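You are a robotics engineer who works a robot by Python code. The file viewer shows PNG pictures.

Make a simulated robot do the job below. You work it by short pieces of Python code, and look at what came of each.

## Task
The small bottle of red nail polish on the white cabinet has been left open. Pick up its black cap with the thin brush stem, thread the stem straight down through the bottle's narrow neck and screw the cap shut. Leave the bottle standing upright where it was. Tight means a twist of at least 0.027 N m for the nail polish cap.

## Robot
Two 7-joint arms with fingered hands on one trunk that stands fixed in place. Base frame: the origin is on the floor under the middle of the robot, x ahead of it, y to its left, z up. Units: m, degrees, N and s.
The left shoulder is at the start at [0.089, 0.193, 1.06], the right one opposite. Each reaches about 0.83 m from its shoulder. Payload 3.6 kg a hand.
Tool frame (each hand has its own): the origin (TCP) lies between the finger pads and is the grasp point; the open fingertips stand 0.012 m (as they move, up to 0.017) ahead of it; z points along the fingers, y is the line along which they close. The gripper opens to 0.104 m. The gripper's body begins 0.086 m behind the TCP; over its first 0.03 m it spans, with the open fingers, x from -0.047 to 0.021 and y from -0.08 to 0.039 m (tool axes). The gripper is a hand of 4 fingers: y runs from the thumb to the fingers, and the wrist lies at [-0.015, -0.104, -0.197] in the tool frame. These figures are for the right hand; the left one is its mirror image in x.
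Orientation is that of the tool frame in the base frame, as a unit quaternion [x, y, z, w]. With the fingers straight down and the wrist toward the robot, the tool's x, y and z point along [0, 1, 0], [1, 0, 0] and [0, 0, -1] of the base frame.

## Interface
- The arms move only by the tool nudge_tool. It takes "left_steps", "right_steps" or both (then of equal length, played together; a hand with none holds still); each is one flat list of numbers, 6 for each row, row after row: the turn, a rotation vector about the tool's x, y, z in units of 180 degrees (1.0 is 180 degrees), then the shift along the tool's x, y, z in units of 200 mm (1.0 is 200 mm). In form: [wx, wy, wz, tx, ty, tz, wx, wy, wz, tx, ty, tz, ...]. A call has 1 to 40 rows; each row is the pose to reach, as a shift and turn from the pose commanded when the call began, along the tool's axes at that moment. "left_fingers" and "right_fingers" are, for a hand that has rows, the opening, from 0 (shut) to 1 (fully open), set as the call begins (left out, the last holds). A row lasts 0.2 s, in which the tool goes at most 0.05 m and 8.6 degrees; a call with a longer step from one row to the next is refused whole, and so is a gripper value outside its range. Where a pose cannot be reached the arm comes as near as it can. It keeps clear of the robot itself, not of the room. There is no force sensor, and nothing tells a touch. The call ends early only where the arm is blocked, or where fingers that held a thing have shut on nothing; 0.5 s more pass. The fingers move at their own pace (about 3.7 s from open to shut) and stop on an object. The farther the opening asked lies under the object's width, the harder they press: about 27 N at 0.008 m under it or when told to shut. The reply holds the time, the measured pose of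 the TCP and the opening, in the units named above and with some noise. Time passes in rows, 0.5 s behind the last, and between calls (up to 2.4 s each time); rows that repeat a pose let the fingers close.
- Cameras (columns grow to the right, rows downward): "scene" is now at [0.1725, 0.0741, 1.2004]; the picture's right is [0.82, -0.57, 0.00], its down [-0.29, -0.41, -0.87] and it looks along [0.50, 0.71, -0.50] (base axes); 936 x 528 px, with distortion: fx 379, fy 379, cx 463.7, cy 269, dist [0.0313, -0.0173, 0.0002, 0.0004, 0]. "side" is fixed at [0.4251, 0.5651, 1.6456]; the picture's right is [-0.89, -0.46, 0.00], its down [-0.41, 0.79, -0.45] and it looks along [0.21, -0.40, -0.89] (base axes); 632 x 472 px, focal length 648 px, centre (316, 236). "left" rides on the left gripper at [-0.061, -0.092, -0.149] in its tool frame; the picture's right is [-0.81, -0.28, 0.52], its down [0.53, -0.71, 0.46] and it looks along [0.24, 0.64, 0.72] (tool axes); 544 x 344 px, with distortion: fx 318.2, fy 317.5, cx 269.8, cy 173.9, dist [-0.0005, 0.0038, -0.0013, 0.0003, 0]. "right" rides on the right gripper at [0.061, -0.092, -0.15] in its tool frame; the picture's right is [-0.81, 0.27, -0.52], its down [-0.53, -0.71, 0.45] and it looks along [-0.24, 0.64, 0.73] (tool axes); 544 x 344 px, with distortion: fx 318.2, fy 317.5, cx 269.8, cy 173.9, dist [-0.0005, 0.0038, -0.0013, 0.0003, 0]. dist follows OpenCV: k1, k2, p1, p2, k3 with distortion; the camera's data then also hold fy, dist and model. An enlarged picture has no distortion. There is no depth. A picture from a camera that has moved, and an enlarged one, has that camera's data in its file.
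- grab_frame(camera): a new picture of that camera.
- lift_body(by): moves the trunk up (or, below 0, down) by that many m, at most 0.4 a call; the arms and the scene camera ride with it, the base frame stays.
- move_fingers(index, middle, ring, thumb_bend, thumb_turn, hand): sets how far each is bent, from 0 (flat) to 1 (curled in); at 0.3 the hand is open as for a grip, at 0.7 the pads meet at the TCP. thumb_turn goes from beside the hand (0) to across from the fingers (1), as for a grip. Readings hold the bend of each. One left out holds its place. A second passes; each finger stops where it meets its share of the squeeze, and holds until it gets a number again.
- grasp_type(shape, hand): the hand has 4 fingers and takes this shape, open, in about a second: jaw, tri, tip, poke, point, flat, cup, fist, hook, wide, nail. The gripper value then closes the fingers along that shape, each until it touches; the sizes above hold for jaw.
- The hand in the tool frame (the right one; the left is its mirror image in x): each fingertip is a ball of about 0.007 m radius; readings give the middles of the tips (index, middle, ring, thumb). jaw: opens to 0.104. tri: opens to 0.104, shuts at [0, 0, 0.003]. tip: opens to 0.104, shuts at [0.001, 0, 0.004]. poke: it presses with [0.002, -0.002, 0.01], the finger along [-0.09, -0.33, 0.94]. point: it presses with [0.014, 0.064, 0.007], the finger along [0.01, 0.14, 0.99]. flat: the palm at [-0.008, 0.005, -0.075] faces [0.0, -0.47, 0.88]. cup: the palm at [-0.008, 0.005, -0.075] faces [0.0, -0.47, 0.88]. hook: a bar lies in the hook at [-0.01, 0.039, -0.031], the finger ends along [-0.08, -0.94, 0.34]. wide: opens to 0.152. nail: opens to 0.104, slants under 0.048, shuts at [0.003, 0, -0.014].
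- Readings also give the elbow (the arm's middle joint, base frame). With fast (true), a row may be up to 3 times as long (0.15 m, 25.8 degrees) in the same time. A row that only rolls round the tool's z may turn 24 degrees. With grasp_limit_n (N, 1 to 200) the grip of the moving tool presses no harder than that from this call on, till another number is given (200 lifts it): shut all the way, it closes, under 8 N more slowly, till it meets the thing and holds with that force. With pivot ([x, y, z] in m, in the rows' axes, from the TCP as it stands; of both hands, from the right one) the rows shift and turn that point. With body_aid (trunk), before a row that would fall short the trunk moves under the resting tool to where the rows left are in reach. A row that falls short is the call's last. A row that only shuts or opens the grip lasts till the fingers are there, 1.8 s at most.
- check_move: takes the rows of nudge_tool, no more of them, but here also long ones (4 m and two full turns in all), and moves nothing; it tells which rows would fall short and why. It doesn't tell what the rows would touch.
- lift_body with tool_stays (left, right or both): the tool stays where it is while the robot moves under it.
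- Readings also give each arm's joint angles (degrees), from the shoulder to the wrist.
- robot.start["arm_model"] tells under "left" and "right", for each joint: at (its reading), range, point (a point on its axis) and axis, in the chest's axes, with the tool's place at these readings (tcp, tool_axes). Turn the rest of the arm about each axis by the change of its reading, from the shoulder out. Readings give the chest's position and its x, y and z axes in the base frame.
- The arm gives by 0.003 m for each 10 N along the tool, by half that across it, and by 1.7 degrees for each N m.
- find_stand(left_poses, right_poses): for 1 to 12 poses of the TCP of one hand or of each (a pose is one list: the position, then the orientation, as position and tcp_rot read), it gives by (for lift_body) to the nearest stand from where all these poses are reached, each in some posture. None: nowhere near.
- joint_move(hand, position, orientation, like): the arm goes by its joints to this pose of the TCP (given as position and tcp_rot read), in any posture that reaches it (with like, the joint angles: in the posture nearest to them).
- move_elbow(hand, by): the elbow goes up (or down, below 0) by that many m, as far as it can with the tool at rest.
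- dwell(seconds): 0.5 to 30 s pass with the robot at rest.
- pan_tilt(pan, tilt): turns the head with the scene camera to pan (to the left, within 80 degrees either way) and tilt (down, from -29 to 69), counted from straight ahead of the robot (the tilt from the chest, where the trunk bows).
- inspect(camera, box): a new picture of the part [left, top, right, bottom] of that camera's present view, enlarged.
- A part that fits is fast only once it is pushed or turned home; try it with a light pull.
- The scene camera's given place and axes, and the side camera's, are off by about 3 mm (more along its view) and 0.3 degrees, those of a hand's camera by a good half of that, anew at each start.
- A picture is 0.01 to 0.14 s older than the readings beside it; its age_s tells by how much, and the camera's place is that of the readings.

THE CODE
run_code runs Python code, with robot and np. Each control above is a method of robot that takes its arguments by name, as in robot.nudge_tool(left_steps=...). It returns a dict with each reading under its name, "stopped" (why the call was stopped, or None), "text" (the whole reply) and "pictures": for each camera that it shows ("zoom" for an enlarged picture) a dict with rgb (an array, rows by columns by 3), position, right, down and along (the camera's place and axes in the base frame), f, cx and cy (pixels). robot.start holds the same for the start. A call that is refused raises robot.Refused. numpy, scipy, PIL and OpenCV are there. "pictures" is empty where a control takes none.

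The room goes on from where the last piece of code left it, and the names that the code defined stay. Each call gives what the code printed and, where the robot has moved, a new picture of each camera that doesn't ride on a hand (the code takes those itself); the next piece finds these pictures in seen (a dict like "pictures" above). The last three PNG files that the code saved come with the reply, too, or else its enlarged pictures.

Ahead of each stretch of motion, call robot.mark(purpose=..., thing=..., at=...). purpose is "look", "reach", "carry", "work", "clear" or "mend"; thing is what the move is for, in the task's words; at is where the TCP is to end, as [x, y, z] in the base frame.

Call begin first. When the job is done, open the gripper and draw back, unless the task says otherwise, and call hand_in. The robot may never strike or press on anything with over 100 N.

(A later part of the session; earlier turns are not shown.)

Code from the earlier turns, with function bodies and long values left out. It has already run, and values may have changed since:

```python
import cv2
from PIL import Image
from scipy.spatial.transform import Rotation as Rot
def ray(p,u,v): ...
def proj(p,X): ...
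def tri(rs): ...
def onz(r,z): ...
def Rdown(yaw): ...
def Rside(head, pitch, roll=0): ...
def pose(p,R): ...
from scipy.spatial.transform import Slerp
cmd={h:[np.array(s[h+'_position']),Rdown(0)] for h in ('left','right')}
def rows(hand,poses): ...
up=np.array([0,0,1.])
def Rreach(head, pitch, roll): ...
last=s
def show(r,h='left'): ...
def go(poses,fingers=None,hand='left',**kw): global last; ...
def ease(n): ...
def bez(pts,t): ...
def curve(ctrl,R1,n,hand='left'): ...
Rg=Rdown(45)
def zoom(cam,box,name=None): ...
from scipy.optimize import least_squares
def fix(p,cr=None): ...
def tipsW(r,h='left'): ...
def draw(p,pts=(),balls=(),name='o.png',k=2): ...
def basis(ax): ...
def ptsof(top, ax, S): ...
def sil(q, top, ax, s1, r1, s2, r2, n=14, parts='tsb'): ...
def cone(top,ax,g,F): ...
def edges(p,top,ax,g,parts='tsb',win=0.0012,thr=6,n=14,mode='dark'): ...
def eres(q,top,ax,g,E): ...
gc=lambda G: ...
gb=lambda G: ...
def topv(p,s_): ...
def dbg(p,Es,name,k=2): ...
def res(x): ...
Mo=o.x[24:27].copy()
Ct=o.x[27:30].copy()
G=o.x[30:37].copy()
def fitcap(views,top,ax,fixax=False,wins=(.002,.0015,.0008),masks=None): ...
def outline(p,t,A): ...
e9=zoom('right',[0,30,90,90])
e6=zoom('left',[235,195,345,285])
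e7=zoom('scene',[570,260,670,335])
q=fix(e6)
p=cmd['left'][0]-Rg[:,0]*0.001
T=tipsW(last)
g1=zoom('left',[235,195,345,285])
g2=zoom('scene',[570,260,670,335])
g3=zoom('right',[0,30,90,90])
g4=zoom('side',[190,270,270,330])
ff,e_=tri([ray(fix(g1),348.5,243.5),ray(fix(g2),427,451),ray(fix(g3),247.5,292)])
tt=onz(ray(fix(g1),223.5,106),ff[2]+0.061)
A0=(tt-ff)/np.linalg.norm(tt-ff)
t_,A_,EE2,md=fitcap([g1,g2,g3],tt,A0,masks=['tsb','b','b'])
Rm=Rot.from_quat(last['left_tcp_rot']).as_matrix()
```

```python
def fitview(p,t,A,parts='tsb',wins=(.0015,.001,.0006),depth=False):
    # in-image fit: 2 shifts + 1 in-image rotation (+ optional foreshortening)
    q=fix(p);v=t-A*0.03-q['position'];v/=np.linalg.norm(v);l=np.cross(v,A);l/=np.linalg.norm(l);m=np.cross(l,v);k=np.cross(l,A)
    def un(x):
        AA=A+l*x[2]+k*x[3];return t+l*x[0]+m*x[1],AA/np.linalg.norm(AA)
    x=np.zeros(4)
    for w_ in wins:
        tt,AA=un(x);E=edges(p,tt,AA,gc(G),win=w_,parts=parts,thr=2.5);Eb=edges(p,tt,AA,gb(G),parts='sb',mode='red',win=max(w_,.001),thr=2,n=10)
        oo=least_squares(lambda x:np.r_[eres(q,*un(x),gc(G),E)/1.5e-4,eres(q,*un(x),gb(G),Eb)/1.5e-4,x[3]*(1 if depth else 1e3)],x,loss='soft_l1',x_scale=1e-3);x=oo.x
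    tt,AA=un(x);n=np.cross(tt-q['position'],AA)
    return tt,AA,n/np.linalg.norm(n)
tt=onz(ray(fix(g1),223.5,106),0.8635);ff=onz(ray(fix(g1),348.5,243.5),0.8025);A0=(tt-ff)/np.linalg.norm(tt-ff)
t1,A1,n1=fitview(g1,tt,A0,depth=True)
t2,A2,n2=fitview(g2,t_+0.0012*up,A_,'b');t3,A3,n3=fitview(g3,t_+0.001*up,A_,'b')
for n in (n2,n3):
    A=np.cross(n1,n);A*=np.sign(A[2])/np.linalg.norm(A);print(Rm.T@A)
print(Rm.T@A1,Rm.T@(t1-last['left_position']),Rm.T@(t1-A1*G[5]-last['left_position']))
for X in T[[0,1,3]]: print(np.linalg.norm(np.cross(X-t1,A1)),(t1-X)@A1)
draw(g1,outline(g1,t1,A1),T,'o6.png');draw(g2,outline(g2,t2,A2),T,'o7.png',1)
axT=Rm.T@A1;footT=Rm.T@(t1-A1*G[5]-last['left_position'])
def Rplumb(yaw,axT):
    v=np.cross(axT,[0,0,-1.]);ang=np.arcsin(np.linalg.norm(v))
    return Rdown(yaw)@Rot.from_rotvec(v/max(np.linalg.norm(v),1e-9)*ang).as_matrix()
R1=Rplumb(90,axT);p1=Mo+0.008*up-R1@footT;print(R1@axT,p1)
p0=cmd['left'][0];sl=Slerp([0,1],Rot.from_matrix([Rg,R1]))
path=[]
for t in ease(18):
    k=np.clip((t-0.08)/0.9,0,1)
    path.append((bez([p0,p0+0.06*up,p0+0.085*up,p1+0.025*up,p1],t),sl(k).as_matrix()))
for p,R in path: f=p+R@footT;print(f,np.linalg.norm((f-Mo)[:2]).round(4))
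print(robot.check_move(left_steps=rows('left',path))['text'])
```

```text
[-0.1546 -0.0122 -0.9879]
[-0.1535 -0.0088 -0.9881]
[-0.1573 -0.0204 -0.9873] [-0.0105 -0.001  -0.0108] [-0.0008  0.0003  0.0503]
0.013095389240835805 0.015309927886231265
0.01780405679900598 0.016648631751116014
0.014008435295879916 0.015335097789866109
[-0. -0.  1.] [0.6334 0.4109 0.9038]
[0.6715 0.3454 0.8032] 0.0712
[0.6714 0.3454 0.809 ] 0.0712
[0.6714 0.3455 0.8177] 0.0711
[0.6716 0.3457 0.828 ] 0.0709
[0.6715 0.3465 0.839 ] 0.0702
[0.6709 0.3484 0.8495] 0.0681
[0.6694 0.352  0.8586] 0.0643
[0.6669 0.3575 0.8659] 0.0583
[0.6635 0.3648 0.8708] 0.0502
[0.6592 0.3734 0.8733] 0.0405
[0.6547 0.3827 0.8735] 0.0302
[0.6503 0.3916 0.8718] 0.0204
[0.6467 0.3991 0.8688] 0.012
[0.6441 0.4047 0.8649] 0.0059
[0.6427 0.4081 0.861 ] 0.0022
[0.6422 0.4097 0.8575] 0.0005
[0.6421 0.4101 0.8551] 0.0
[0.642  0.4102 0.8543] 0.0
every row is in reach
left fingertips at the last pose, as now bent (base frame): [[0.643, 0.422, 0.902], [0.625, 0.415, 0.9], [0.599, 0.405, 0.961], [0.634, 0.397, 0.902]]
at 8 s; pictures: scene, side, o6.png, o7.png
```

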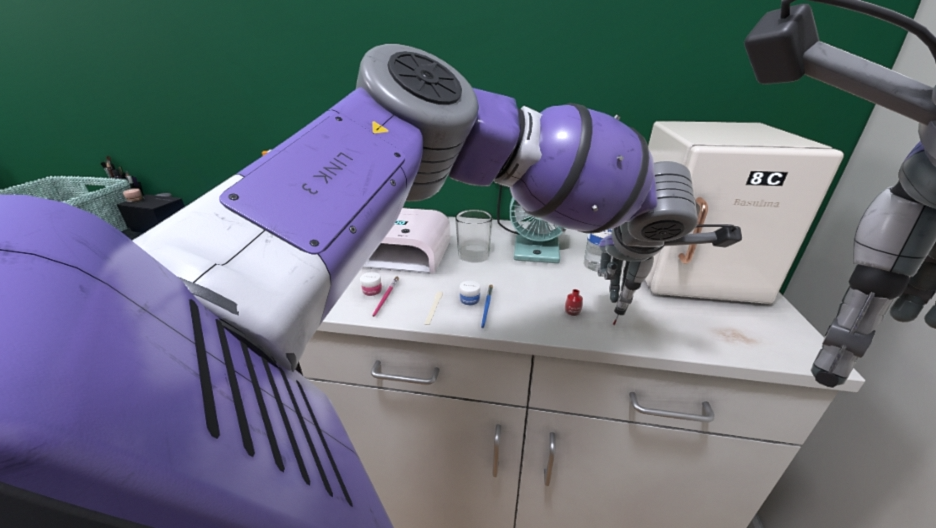

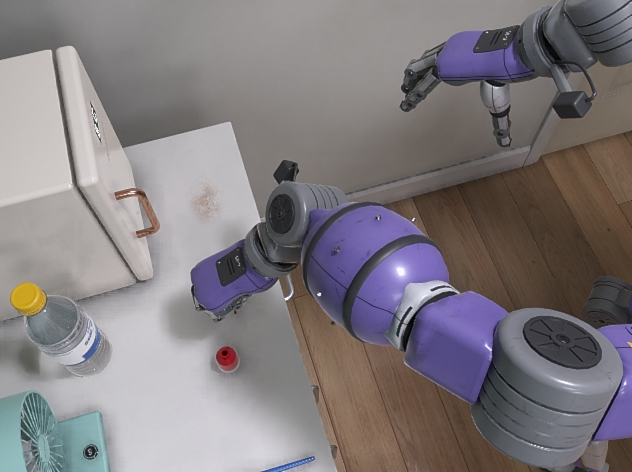

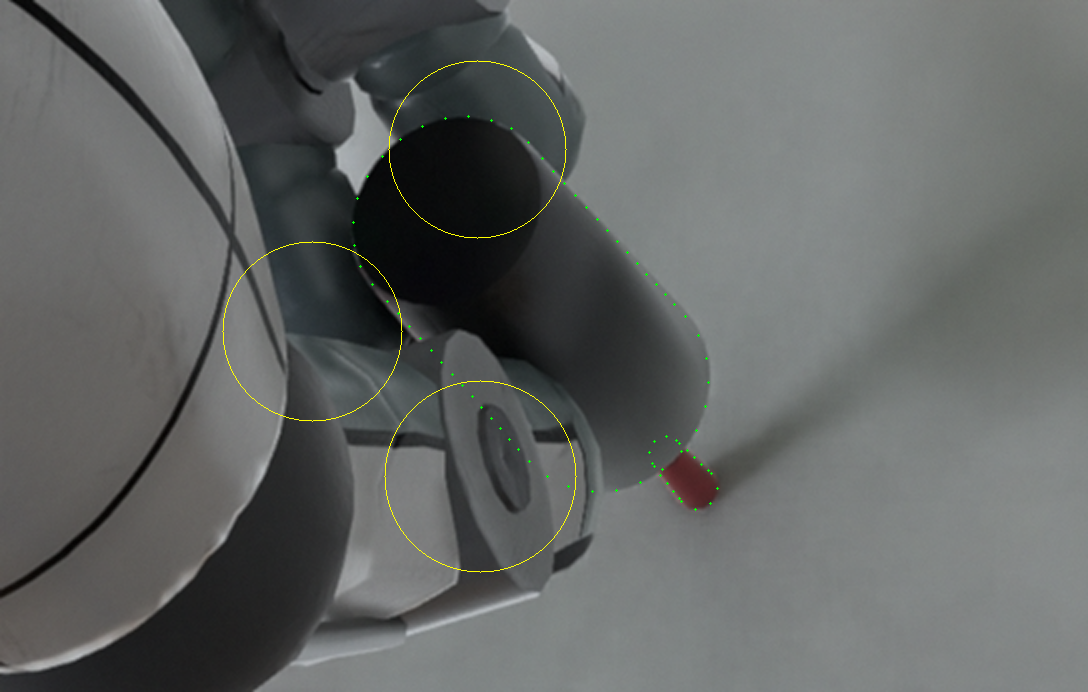

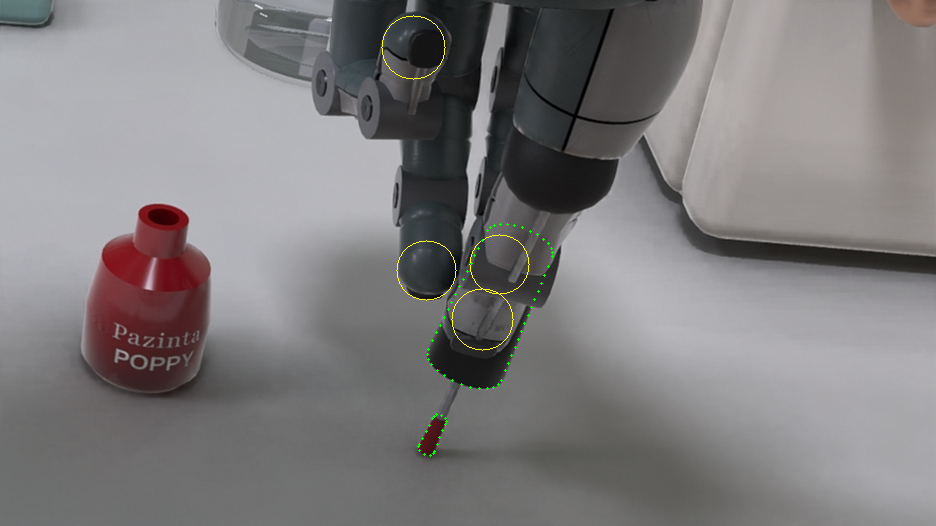

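```python
robot.mark(purpose='carry',thing='nail polish cap',at=[float(x) for x in p1])
r=go(path)
T=tipsW(last);Rm=Rot.from_quat(last['left_tcp_rot']).as_matrix()
def around(cam,X,half,asp=1.0):
    fr=robot.grab_frame(camera=cam)['pictures'][cam];uv=proj(fr,X)[0];h_=half*fr['f']/((X-fr['position'])@fr['along'])
    H,W=fr['rgb'].shape[:2]
    return zoom(cam,[max(0,uv[0]-h_*asp),max(0,uv[1]-h_),min(W,uv[0]+h_*asp),min(H,uv[1]+h_)])
h1=zoom('left',[250,205,360,290]);h2=around('scene',Mo+0.012*up,0.06);h3=around('side',Mo,0.04)
fp=last['left_position']+Rm@footT;Ap=Rm@axT;tp=fp+Ap*G[5]
draw(h1,np.r_[outline(h1,tp,Ap),[Mo]],[],'o6.png');draw(h2,np.r_[outline(h2,tp,Ap),[Mo]],T,'o7.png',1);draw(h3,np.r_[outline(h3,tp,Ap),[Mo]],T,'o9.png',1)
```

```text
t 12.4 stop None pos [0.6335, 0.4103, 0.9047] yaw 89.90 z [ 0.1555 -0.0219 -0.9876] w 0.0054
  cmd [0.6334 0.4109 0.9038] tips [[-0.0088, 0.0116, 0.0045], [0.0092, 0.0025, 0.0016], [0.0251, -0.0036, -0.0651], [-0.0009, -0.0124, 0.0029]] bend [0.65, 0.72, 1.0, 0.67, 1.0]
  q [-28.1, 137.5, 49.6, 73.7, 79.1, -84.4, 120.3] elbow [0.3146, 0.3868, 1.1563] chest [0.0728, -0.0004, 1.0718]
at 12 s; pictures: scene, side, o6.png, o7.png, o9.png
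```

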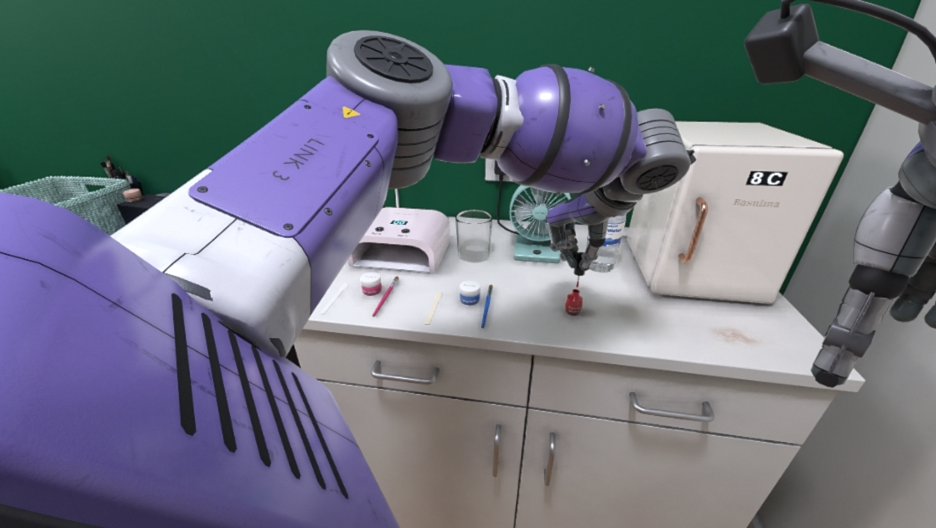

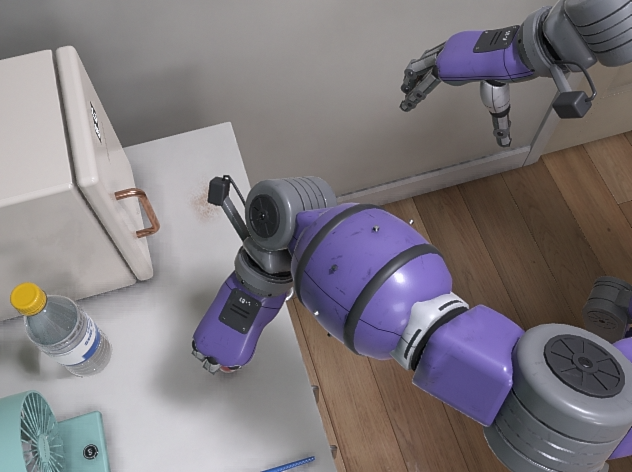

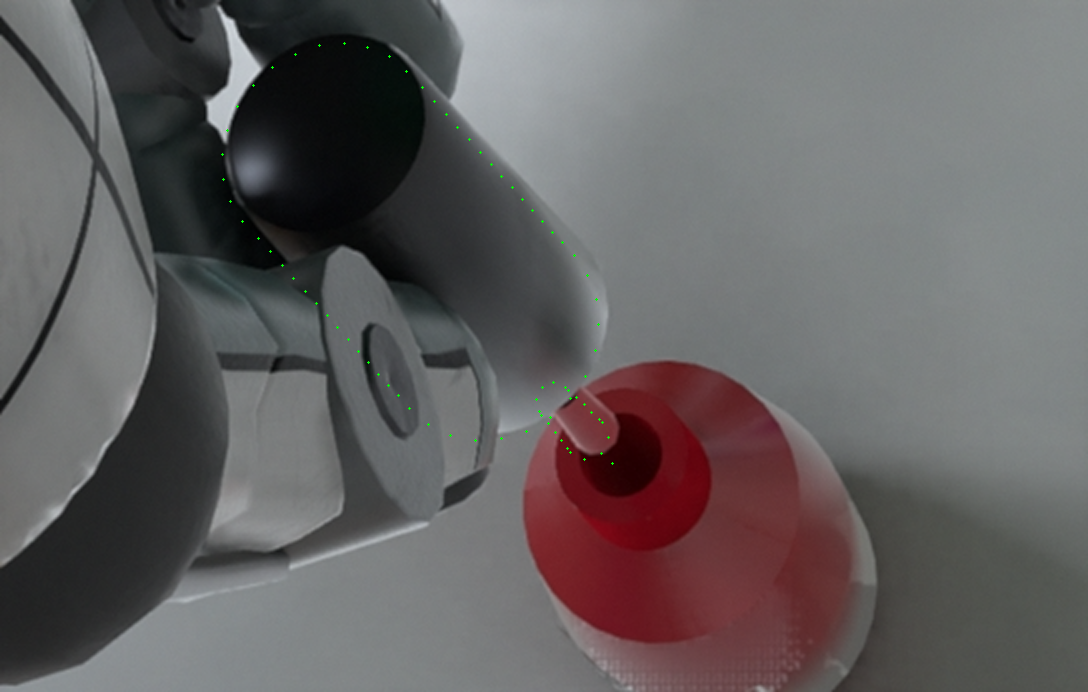

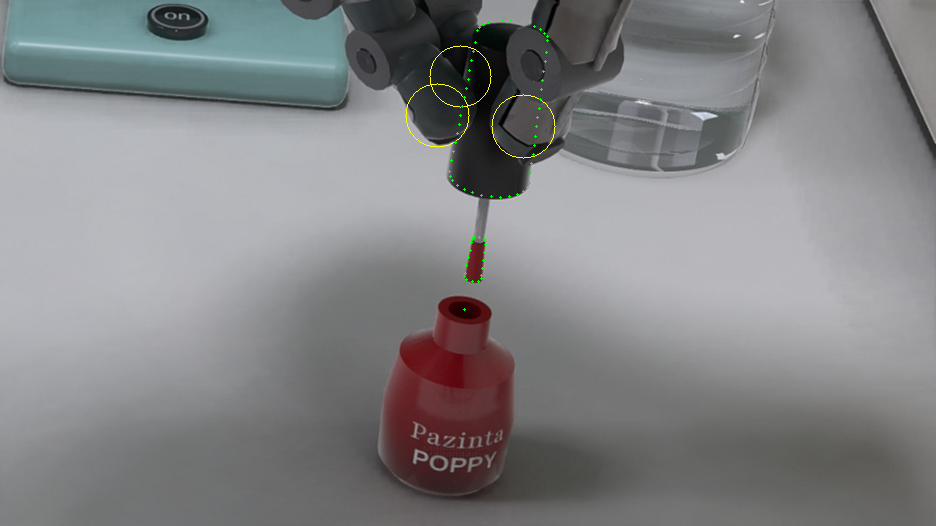

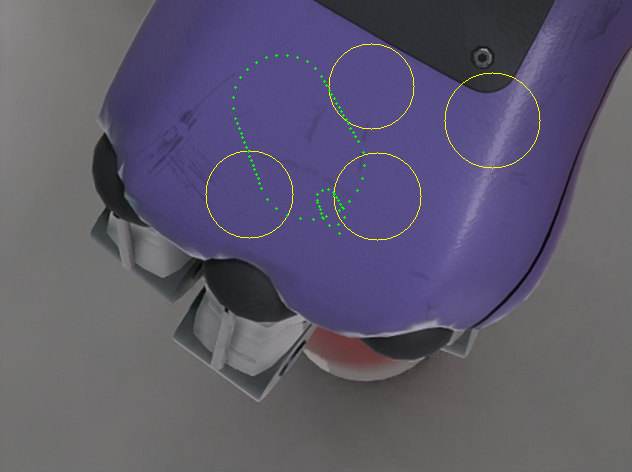

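```python
h1=zoom('left',[285,240,345,280],'a.png');h2=around('scene',Mo+0.018*up,0.04);Image.fromarray(h2['rgb']).save('b.png');h0=zoom('left',[250,205,360,290])
def fitmouth(p,M0,r=0.0037,mode='hole'):
    q=fix(p);x=np.array([0,0,r])
    for w_ in (.0015,.0008,.0005):
        E=edges(p,M0+np.r_[x[:2],0],up,(0,x[2],0.001,x[2]),parts='o',mode=mode,win=w_,thr=1.5,n=20)
        x=least_squares(lambda x:eres(q,M0+np.r_[x[:2],0],up,(0,x[2],.001,x[2]),E)/1e-4,x,loss='soft_l1',x_scale=1e-3).x
    return M0+np.r_[x[:2],0],x[2]
m1,r1=fitmouth(h0,onz(ray(fix(h0),310,227),Mo[2]));m2,r2=fitmouth(h2,Mo);print(m1,r1,m2,r2)
def rayto(p,X): o_=fix(p)['position'];return o_,(X-o_)/np.linalg.norm(X-o_)
t2,A2,n2=fitview(h2,tp,Ap,'b');f2=t2-A2*G[5]
Mx,e_=tri([rayto(h0,m1),rayto(h2,m2)]);Fx,e2_=tri([ray(fix(h0),297.5,216),rayto(h2,f2)])
print(Mx,e_,Fx,e2_,'foot-mouth',Fx-Mx)
o_,d1=ray(fix(h0),297.5,216);_,d2=ray(fix(h0),163,66)
n1=np.cross(d1,d2);A=np.cross(n1,n2);A*=np.sign(A[2])/np.linalg.norm(A);print('axis',A)
print('cam in tool',Rm.T@(h0['position']-last['left_position']))
draw(h0,np.r_[outline(h0,Fx+A*G[5],A),[m1]],[],'o6.png');draw(h2,np.r_[outline(h2,t2,A2),[m2]],[],'o7.png',1)
```

```text
[0.643  0.4105 0.8463] 0.0036650738735063476 [0.6427 0.4106 0.8463] 0.0048931909891311385
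[0.6429 0.4107 0.8461] [np.float64(8.050782133065886e-05), np.float64(8.050782133090447e-05)] [0.6428 0.4099 0.8541] [np.float64(0.00012560999434106657), np.float64(0.00012560999434101753)] foot-mouth [-0.0001 -0.0009  0.0081]
axis [-0.0067  0.0175  0.9998]
cam in tool [-0.0628 -0.0923 -0.1486]
at 12 s; pictures: b.png, o6.png, o7.png
```

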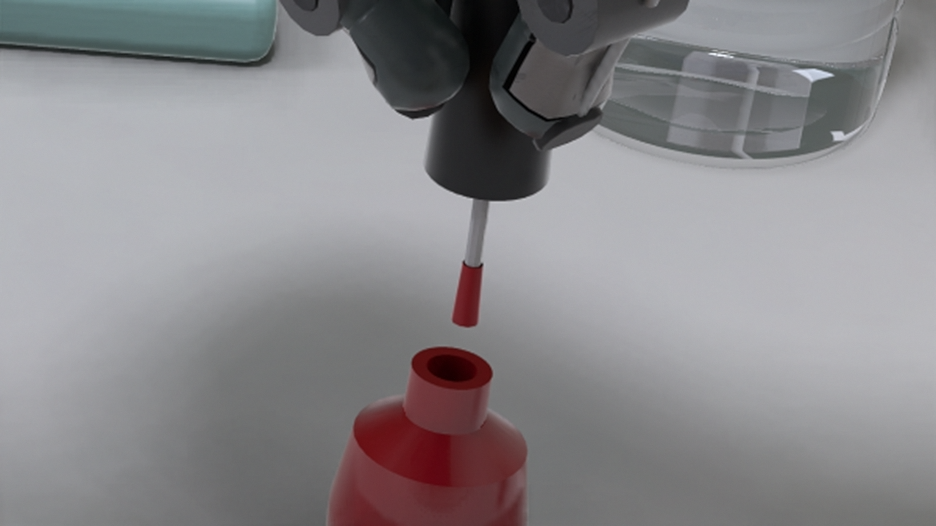

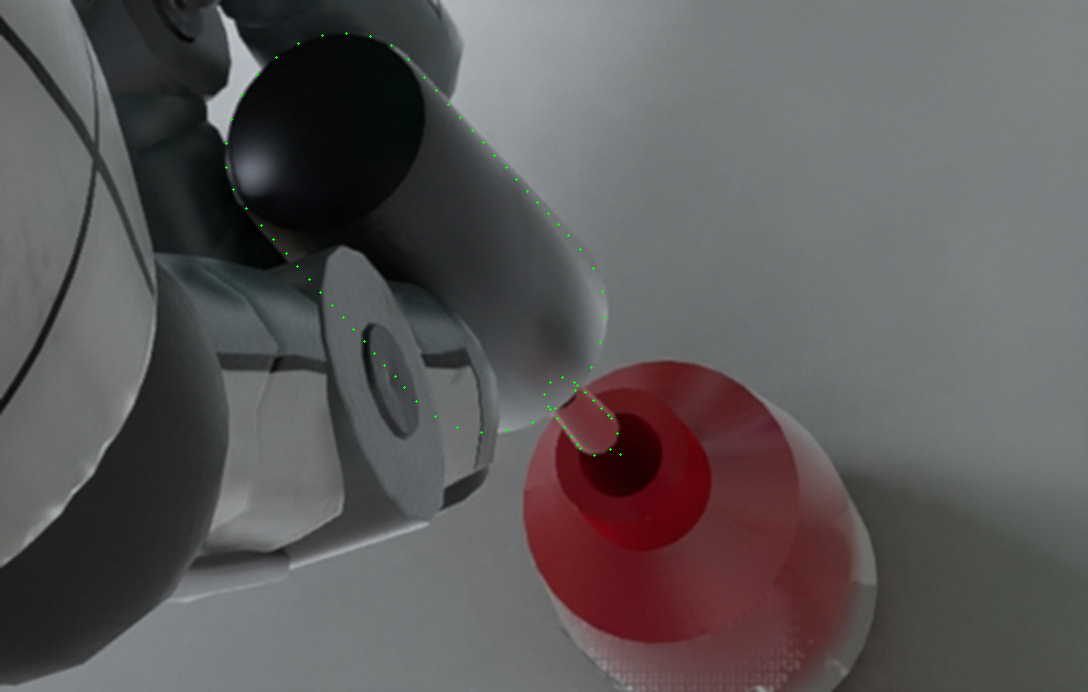

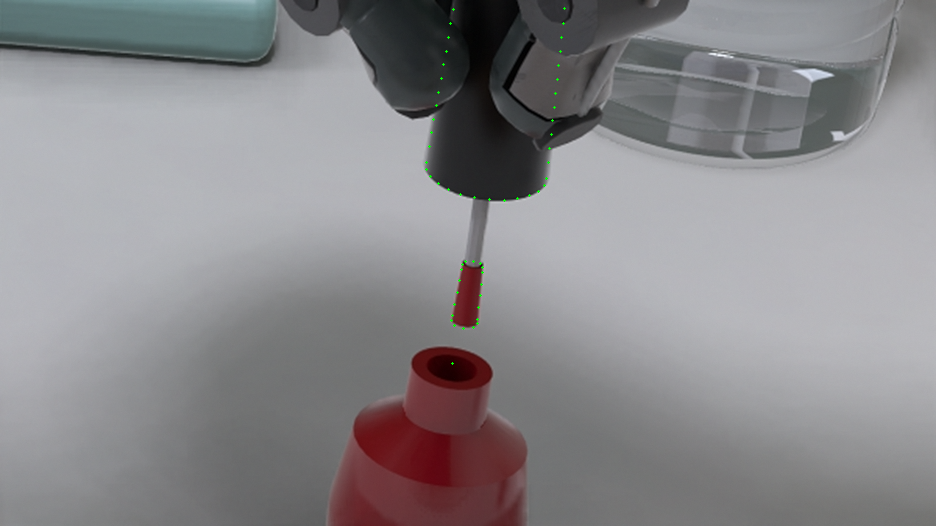

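```python
Mx,e_=tri([rayto(h0,m1),ray(fix(h2),452,367.5)]);Fx,e2_=tri([ray(fix(h0),297.5,216),ray(fix(h2),465,322.5)])
dlt=Fx-Mx;print(Mx,e_,Fx,e2_,dlt)
axT=0.7*(Rm.T@A)+0.3*axT;axT/=np.linalg.norm(axT);print(axT)
Fc=cmd['left'][0]+cmd['left'][1]@footT   # commanded foot
Mc=Fc-dlt                                 # mouth in commanded terms
R1=Rplumb(90,axT)
path=[(Mc+h*up-R1@footT,R1) for h in (0.007,0.005,0.003,0.001,-0.001,-0.003,-0.005)]
robot.mark(purpose='carry',thing='nail polish cap',at=[float(x) for x in Mc-0.03*up-R1@footT])
r=go(path)
h2=around('scene',Mo+0.012*up,0.04);Image.fromarray(h2['rgb']).save('b.png');h0=zoom('left',[250,205,360,290]);draw(h0,[],[],'o6.png')
```

```text
[0.6429 0.4107 0.8454] [np.float64(0.0001547266848478971), np.float64(0.00015472668484772678)] [0.6429 0.4098 0.854 ] [np.float64(0.0002251013714841551), np.float64(0.0002251013714842423)] [-0.0001 -0.001   0.0087]
[-0.1514 -0.0093 -0.9884]
t 14.1 stop None pos [0.6347, 0.4097, 0.8912] yaw 89.96 z [ 0.1535 -0.008  -0.9881] w 0.0059
  cmd [0.6337 0.4113 0.8902] tips [[-0.0088, 0.0116, 0.0045], [0.0092, 0.0025, 0.0016], [0.0251, -0.0036, -0.0651], [-0.0003, -0.0116, 0.0032]] bend [0.65, 0.72, 1.0, 0.66, 1.0]
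  q [-29.3, 137.7, 48.9, 74.2, 78.3, -83.5, 121.8] elbow [0.3188, 0.3884, 1.151] chest [0.0729, -0.0004, 1.0718]
at 14 s; pictures: scene, side, b.png, o6.png
```

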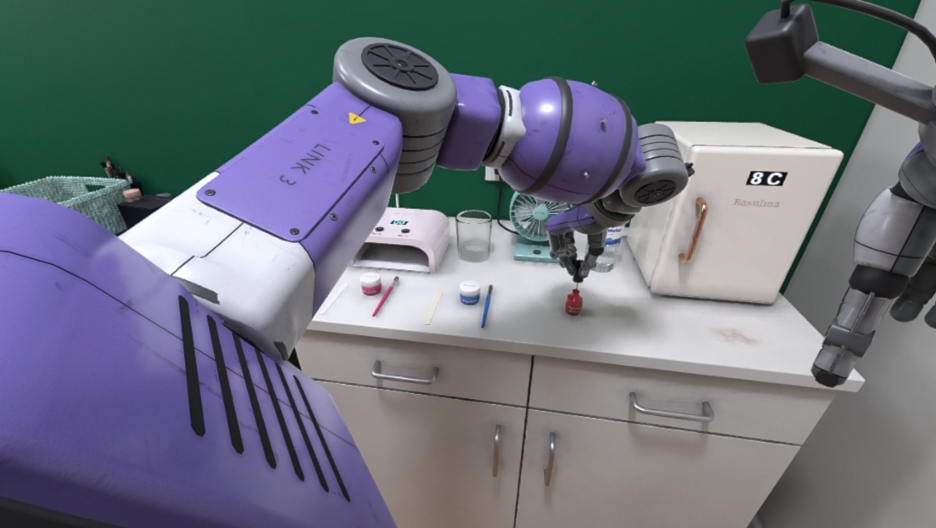

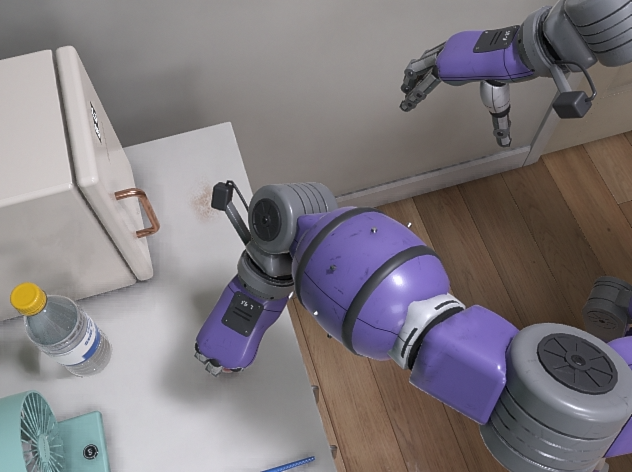

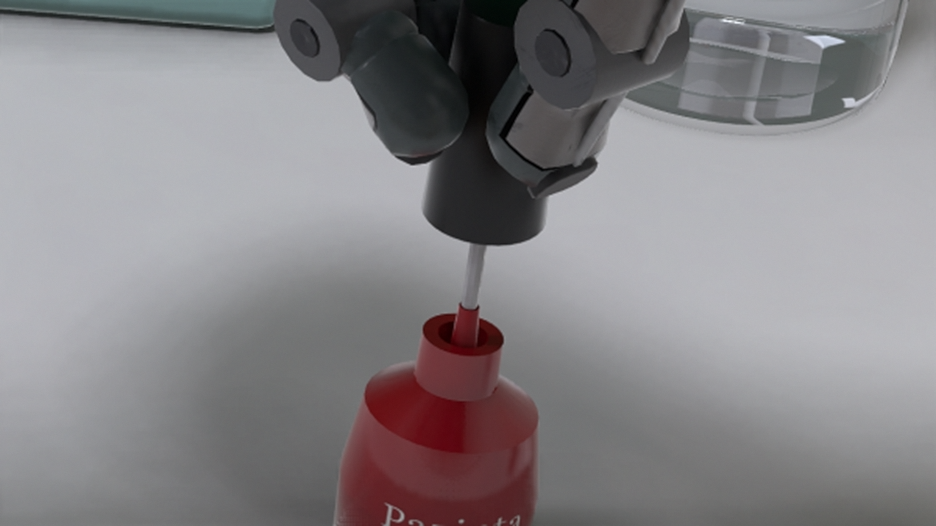

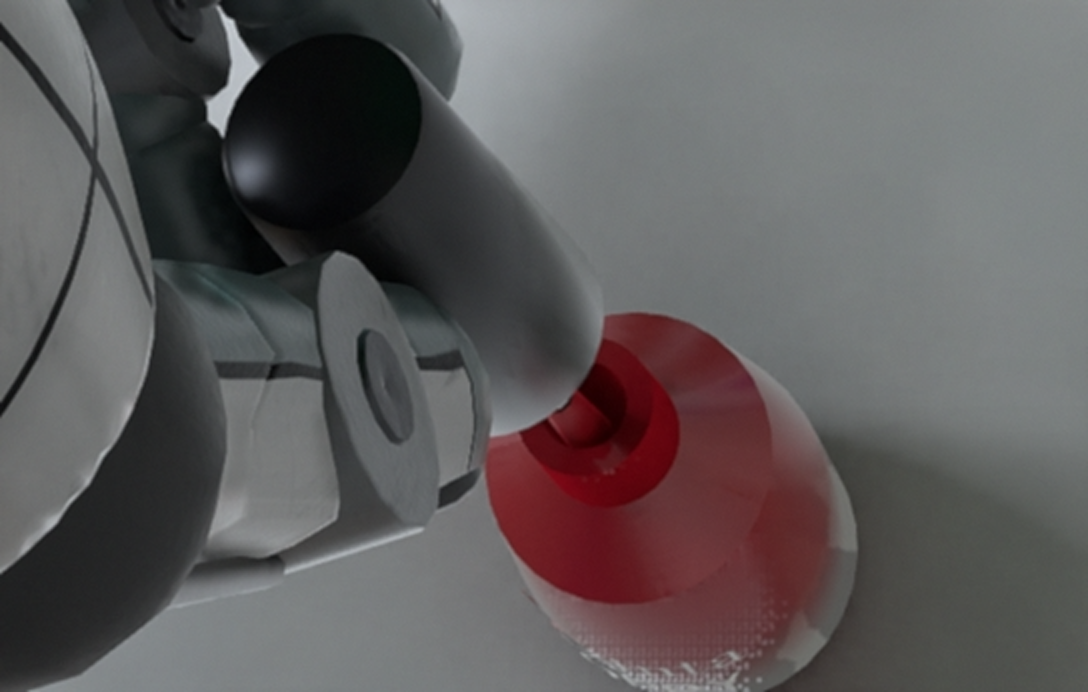

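```python
def plane(p,uv1,uv2):
    o_,d1=ray(fix(p),*uv1);_,d2=ray(fix(p),*uv2);n=np.cross(d1,d2);return o_,n/np.linalg.norm(n)
o1,n1=plane(h0,(161,65.5),(293,215))
m1=onz(ray(fix(h0),292.3,201),Mo[2]);m2=onz(ray(fix(h2),463,334.5),Mo[2])
Rm=Rot.from_quat(last['left_tcp_rot']).as_matrix()
t2,A2,n2=fitview(h2,m2+(G[5]-0.005)*up,up,'b');o2=fix(h2)['position']
def offs(dz): return np.linalg.solve(np.array([n1[:2],n2[:2]]),[n1@(o1-m1-dz*up),n2@(o2-m2-dz*up)])
print(m1,m2,t2-A2*G[5],'axis offset at mouth',offs(0),'at rim',offs(0.021),'top',offs(0.056))
draw(h2,np.r_[outline(h2,t2,A2),[m2]],[],'o7.png',1)
ring=lambda M,r:ptsof(M,up,[(0,r,t) for t in np.linspace(0,6.28,30)])
draw(h0,np.r_[ring(m1,0.00366),ring(m1,0.006),outline(h0,m1+np.r_[offs(0.056),0.056],np.r_[offs(0.056)-offs(0),0.056]/0.056)],[],'o6.png')
```

```text
[0.6409 0.4105 0.8463] [0.6415 0.4097 0.8463] [0.6416 0.4095 0.8412] axis offset at mouth [-0.0012 -0.0011] at rim [-0.0012 -0.0009] top [-0.0012 -0.0006]
at 14 s; pictures: o7.png, o6.png
```

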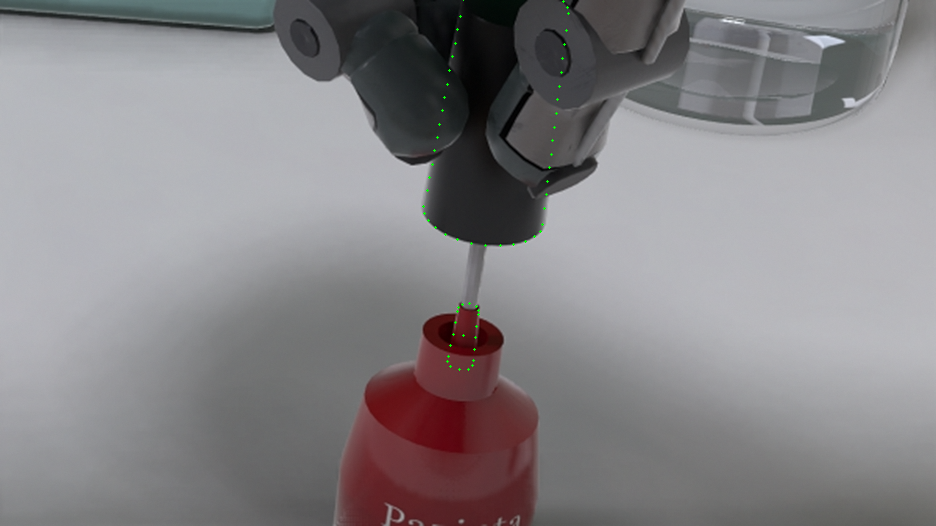

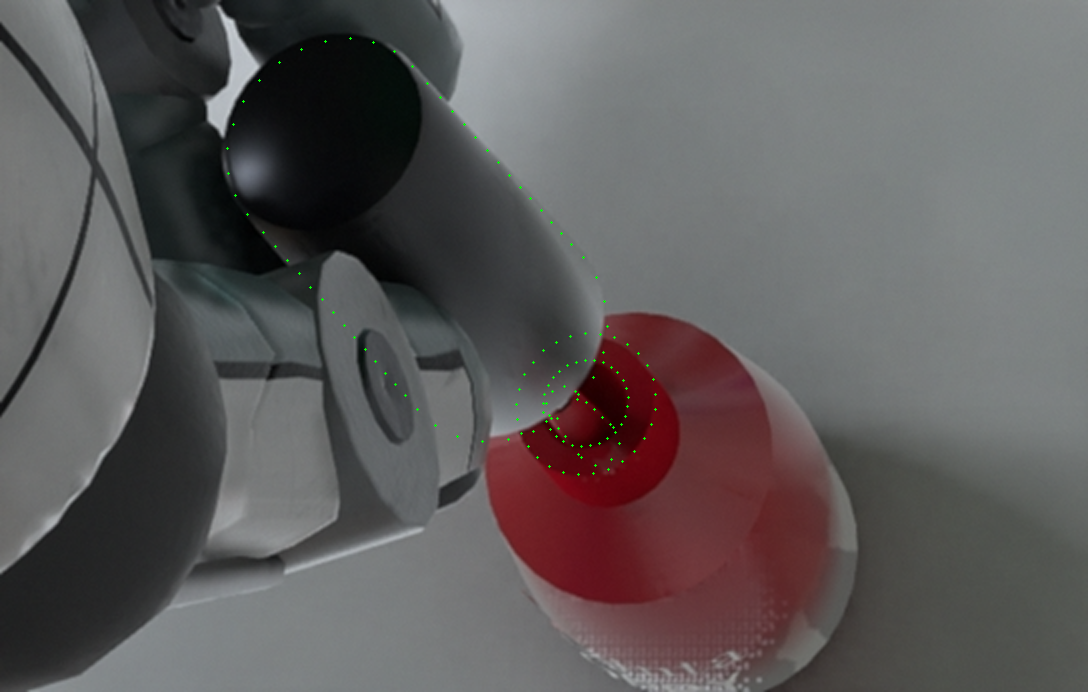

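```python
Mc=Mc+np.array([0.001,0.0009,0])
path=[(Mc+h*up-R1@footT,R1) for h in (-0.007,-0.011,-0.015,-0.019,-0.022,-0.024)]
r=go(path)
h2=around('scene',Mo+0.0*up,0.045);h0=zoom('left',[250,205,360,290]);draw(h0,[],[],'o6.png')
t2,A2,n2=fitview(h2,m2+(G[5]-0.024)*up,up,'b');print(t2-m2,A2)
draw(h2,[],[],'o7.png',1)
```

```text
t 15.7 stop None pos [0.6351, 0.4115, 0.8724] yaw 89.96 z [ 0.1535 -0.008  -0.9881] w 0.0059
  cmd [0.6347 0.4122 0.8712] tips [[-0.0088, 0.0116, 0.0045], [0.0092, 0.0025, 0.0016], [0.0251, -0.0036, -0.0651], [-0.0003, -0.0116, 0.0032]] bend [0.65, 0.72, 1.0, 0.66, 1.0]
  q [-31.4, 138.0, 48.5, 73.7, 77.7, -81.6, 122.9] elbow [0.3219, 0.3842, 1.1418] chest [0.0728, -0.0004, 1.0718]
[-0.0018  0.0024  0.0376] [-0.0435  0.0607  0.9972]
at 16 s; pictures: scene, side, o6.png, o7.png
```

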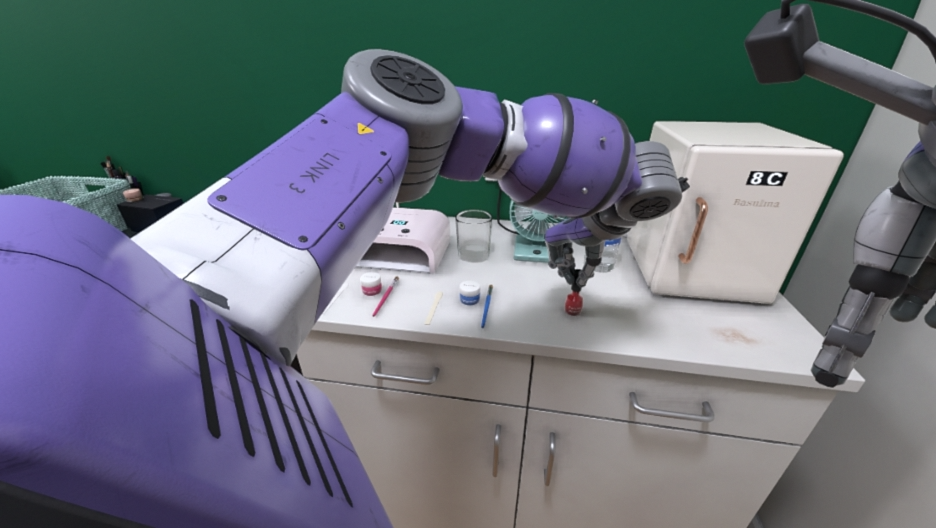

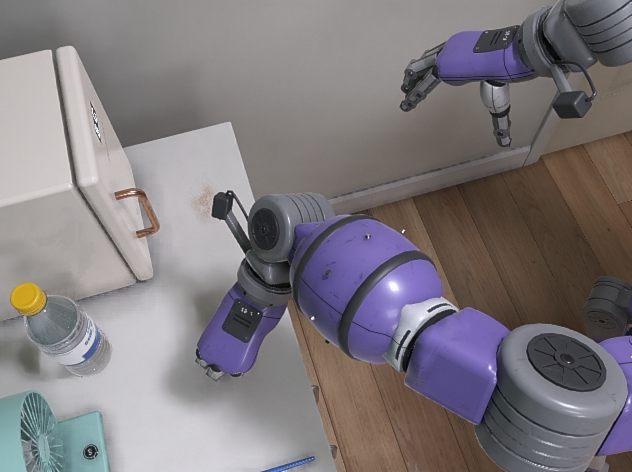

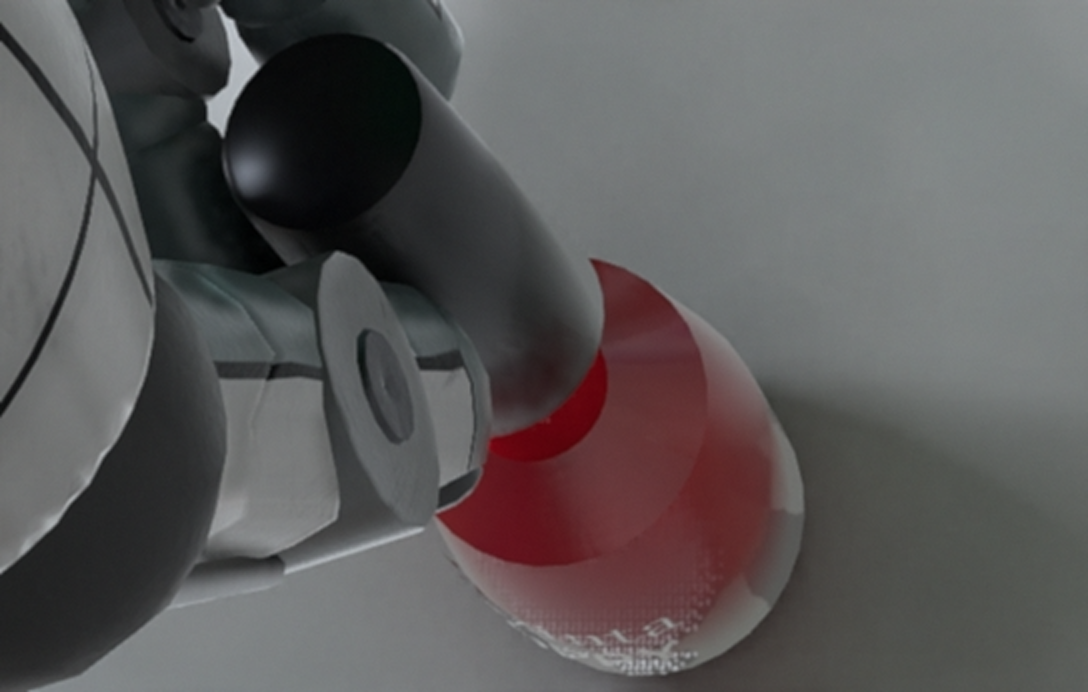

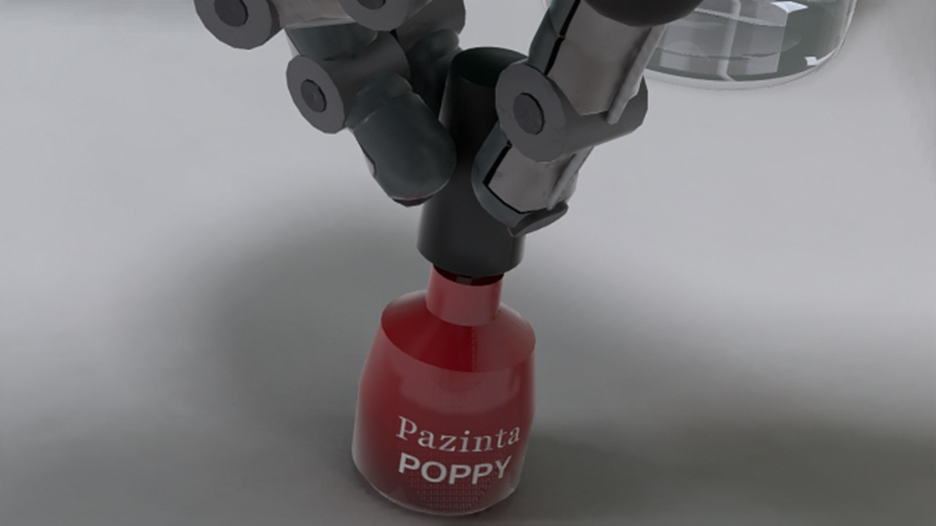

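```python
uv=proj(seen['scene'],Mo-0.005*up)[0];BOX=[uv[0]-30,uv[1]-30,uv[0]+30,uv[1]+30]
def rim(p,z0,M=None,wins=(.002,.001,.0006)):
    M=m2 if M is None else M
    q=fix(p);l=np.cross(M-q['position'],up);l/=np.linalg.norm(l);x=np.array([0,z0])
    tp=lambda x:M+l*x[0]+up*(x[1]+G[1])
    for w_ in wins:
        E=edges(p,tp(x),up,gc(G),parts='b',win=w_,thr=2,n=24,mode='hole')
        x=least_squares(lambda x:eres(q,tp(x),up,gc(G),E)/1e-4,x,loss='soft_l1',x_scale=1e-3).x
    return x,tp(x)
S0=zoom('scene',BOX);print(rim(S0,0.0023)[0])
path=[(Mc+h*up-R1@footT,R1) for h in (-0.026,-0.028,-0.030,-0.0315)]
r=go(path)
S1=zoom('scene',BOX);x_,t_=rim(S1,-0.0045);print(x_)
h0=zoom('left',[250,205,360,290]);draw(h0,[],[],'o6.png');draw(S1,outline(S1,t_,up)[:56],[],'o7.png',1)
```

```text
[-0.0003  0.0021]
t 16.8 stop None pos [0.6357, 0.4121, 0.8674] yaw 89.84 z [ 0.1555 -0.0101 -0.9878] w 0.0051
  cmd [0.6347 0.4122 0.8637] tips [[-0.0079, 0.0132, 0.0047], [0.0092, 0.0025, 0.0016], [0.0251, -0.0036, -0.0651], [-0.0003, -0.0116, 0.0032]] bend [0.65, 0.72, 1.0, 0.67, 1.0]
  q [-31.9, 138.0, 48.4, 73.7, 77.4, -81.1, 123.4] elbow [0.3223, 0.3863, 1.1402] chest [0.0724, -0.0007, 1.0719]
[ 0.0009 -0.0027]
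at 17 s; pictures: scene, side, o6.png, o7.png
```

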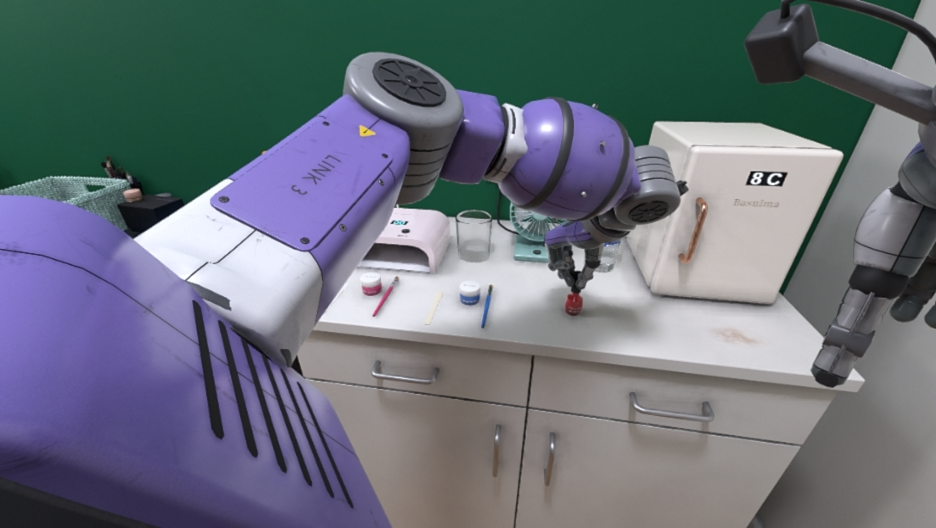

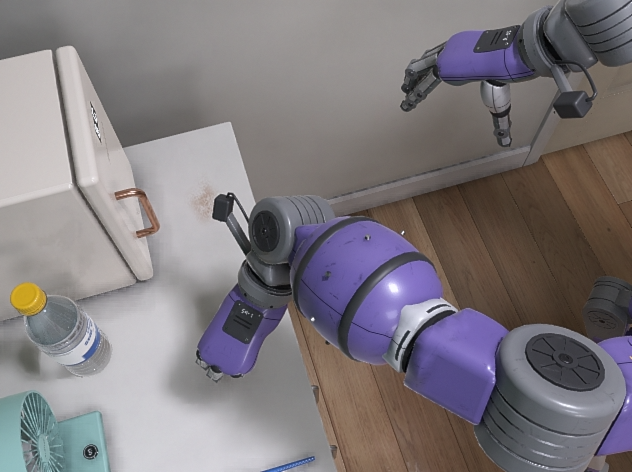

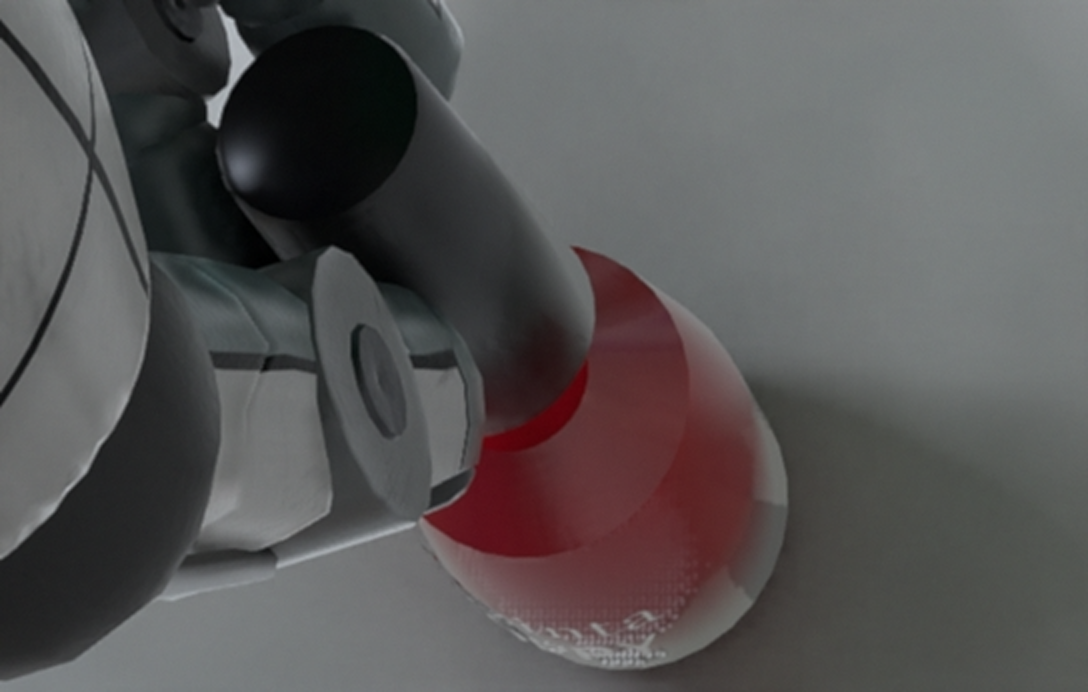

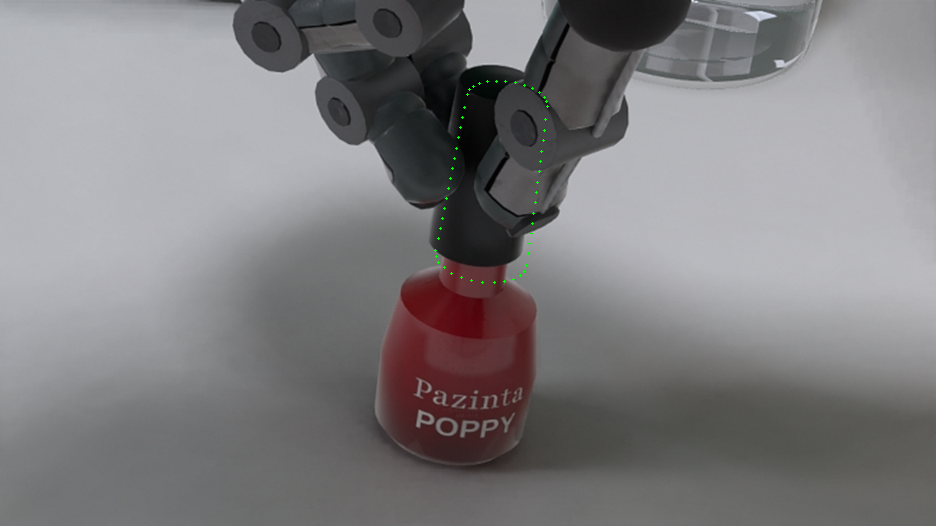

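```python
S1=zoom('scene',BOX)
def crop(p,x0=380,x1=570,y0=190,y1=380,k=3): return cv2.resize(p['rgb'][y0:y1,x0:x1],None,fx=k,fy=k,interpolation=cv2.INTER_CUBIC)
def gam(im): return (255*(im/255.)**0.6).astype(np.uint8)
Image.fromarray(gam(np.hstack([crop(S0),crop(S1)]))).save('cmp.png')
def shift(p0,p1,box,mg=25):
    x0,y0,x1,y1=box;g=lambda im:cv2.GaussianBlur(im.astype(np.float32),(0,0),1)-cv2.GaussianBlur(im.astype(np.float32),(0,0),6)
    A=g(p0['rgb'])[y0:y1,x0:x1];ya=max(0,y0-mg);Bb=g(p1['rgb'])[ya:y1+mg,x0-mg:x1+mg]
    m=cv2.matchTemplate(Bb,A,cv2.TM_CCOEFF_NORMED);j,i=np.unravel_index(m.argmax(),m.shape)
    f=lambda a,b,c:0.5*(a-c)/(a-2*b+c)
    try: dx=f(*m[j,i-1:i+2]);dy=f(*m[j-1:j+2,i])
    except Exception: dx=dy=0
    return np.array([i-mg+dx,j-(y0-ya)+dy,m.max()])
print('label',shift(S0,S1,(410,372,525,440)),'water',shift(S0,S1,(680,30,810,95)))
print(proj(fix(S0),m2),proj(fix(S1),m2),S0['along'],S1['along'],S0['position'],S1['position'],S0['f'],S1['f'],S0['cy'],S1['cy'])
print(rim(S0,0.002)[0],rim(S1,0.0005)[0])
```

```text
label [-0.0828  1.0212  0.9935] water [-0.0916  1.0048  0.9925]
[[478.1191 244.9097]] [[477.7752 245.4275]] [ 0.4984  0.7101 -0.4972] [ 0.4986  0.7103 -0.4969] [0.1724 0.0741 1.2007] [0.172  0.0738 1.2008] 3327.2 3327.2 52.7 52.7
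[-0.     0.002] [-0.0007  0.0006]
at 17 s; pictures: cmp.png
```

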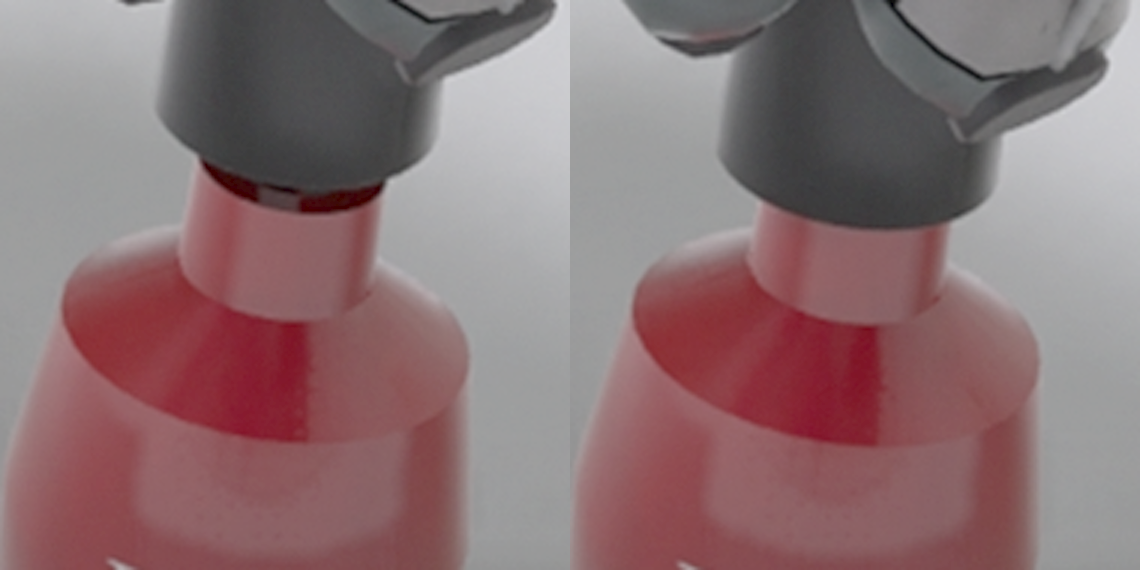

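```python
import os,glob
fs=sorted(glob.glob('*zoom*'));print(fs[-16:])
for f_ in fs[-16:]:
    im=Image.open(f_);print(f_,im.size,str(im.info)[:330])
```

```text
[]
at 17 s; pictures: none, as the robot has not moved
```

```python
h0=zoom('left',[250,205,360,290])
hh=zoom('left',[280,228,345,280])
def enh(im,g=0.6):
    im=im.astype(float);lo,hi=np.percentile(im,[1,99]);return (255*np.clip((im-lo)/(hi-lo),0,1)**g).astype(np.uint8)
im=cv2.resize(enh(hh['rgb'],0.9),None,fx=2,fy=2,interpolation=cv2.INTER_CUBIC);Image.fromarray(im).save('e.png')
im=cv2.resize(enh(h1['rgb'],0.9),None,fx=2,fy=2,interpolation=cv2.INTER_CUBIC);Image.fromarray(im).save('e0.png')
```

```text
at 17 s; pictures: e.png, e0.png
```

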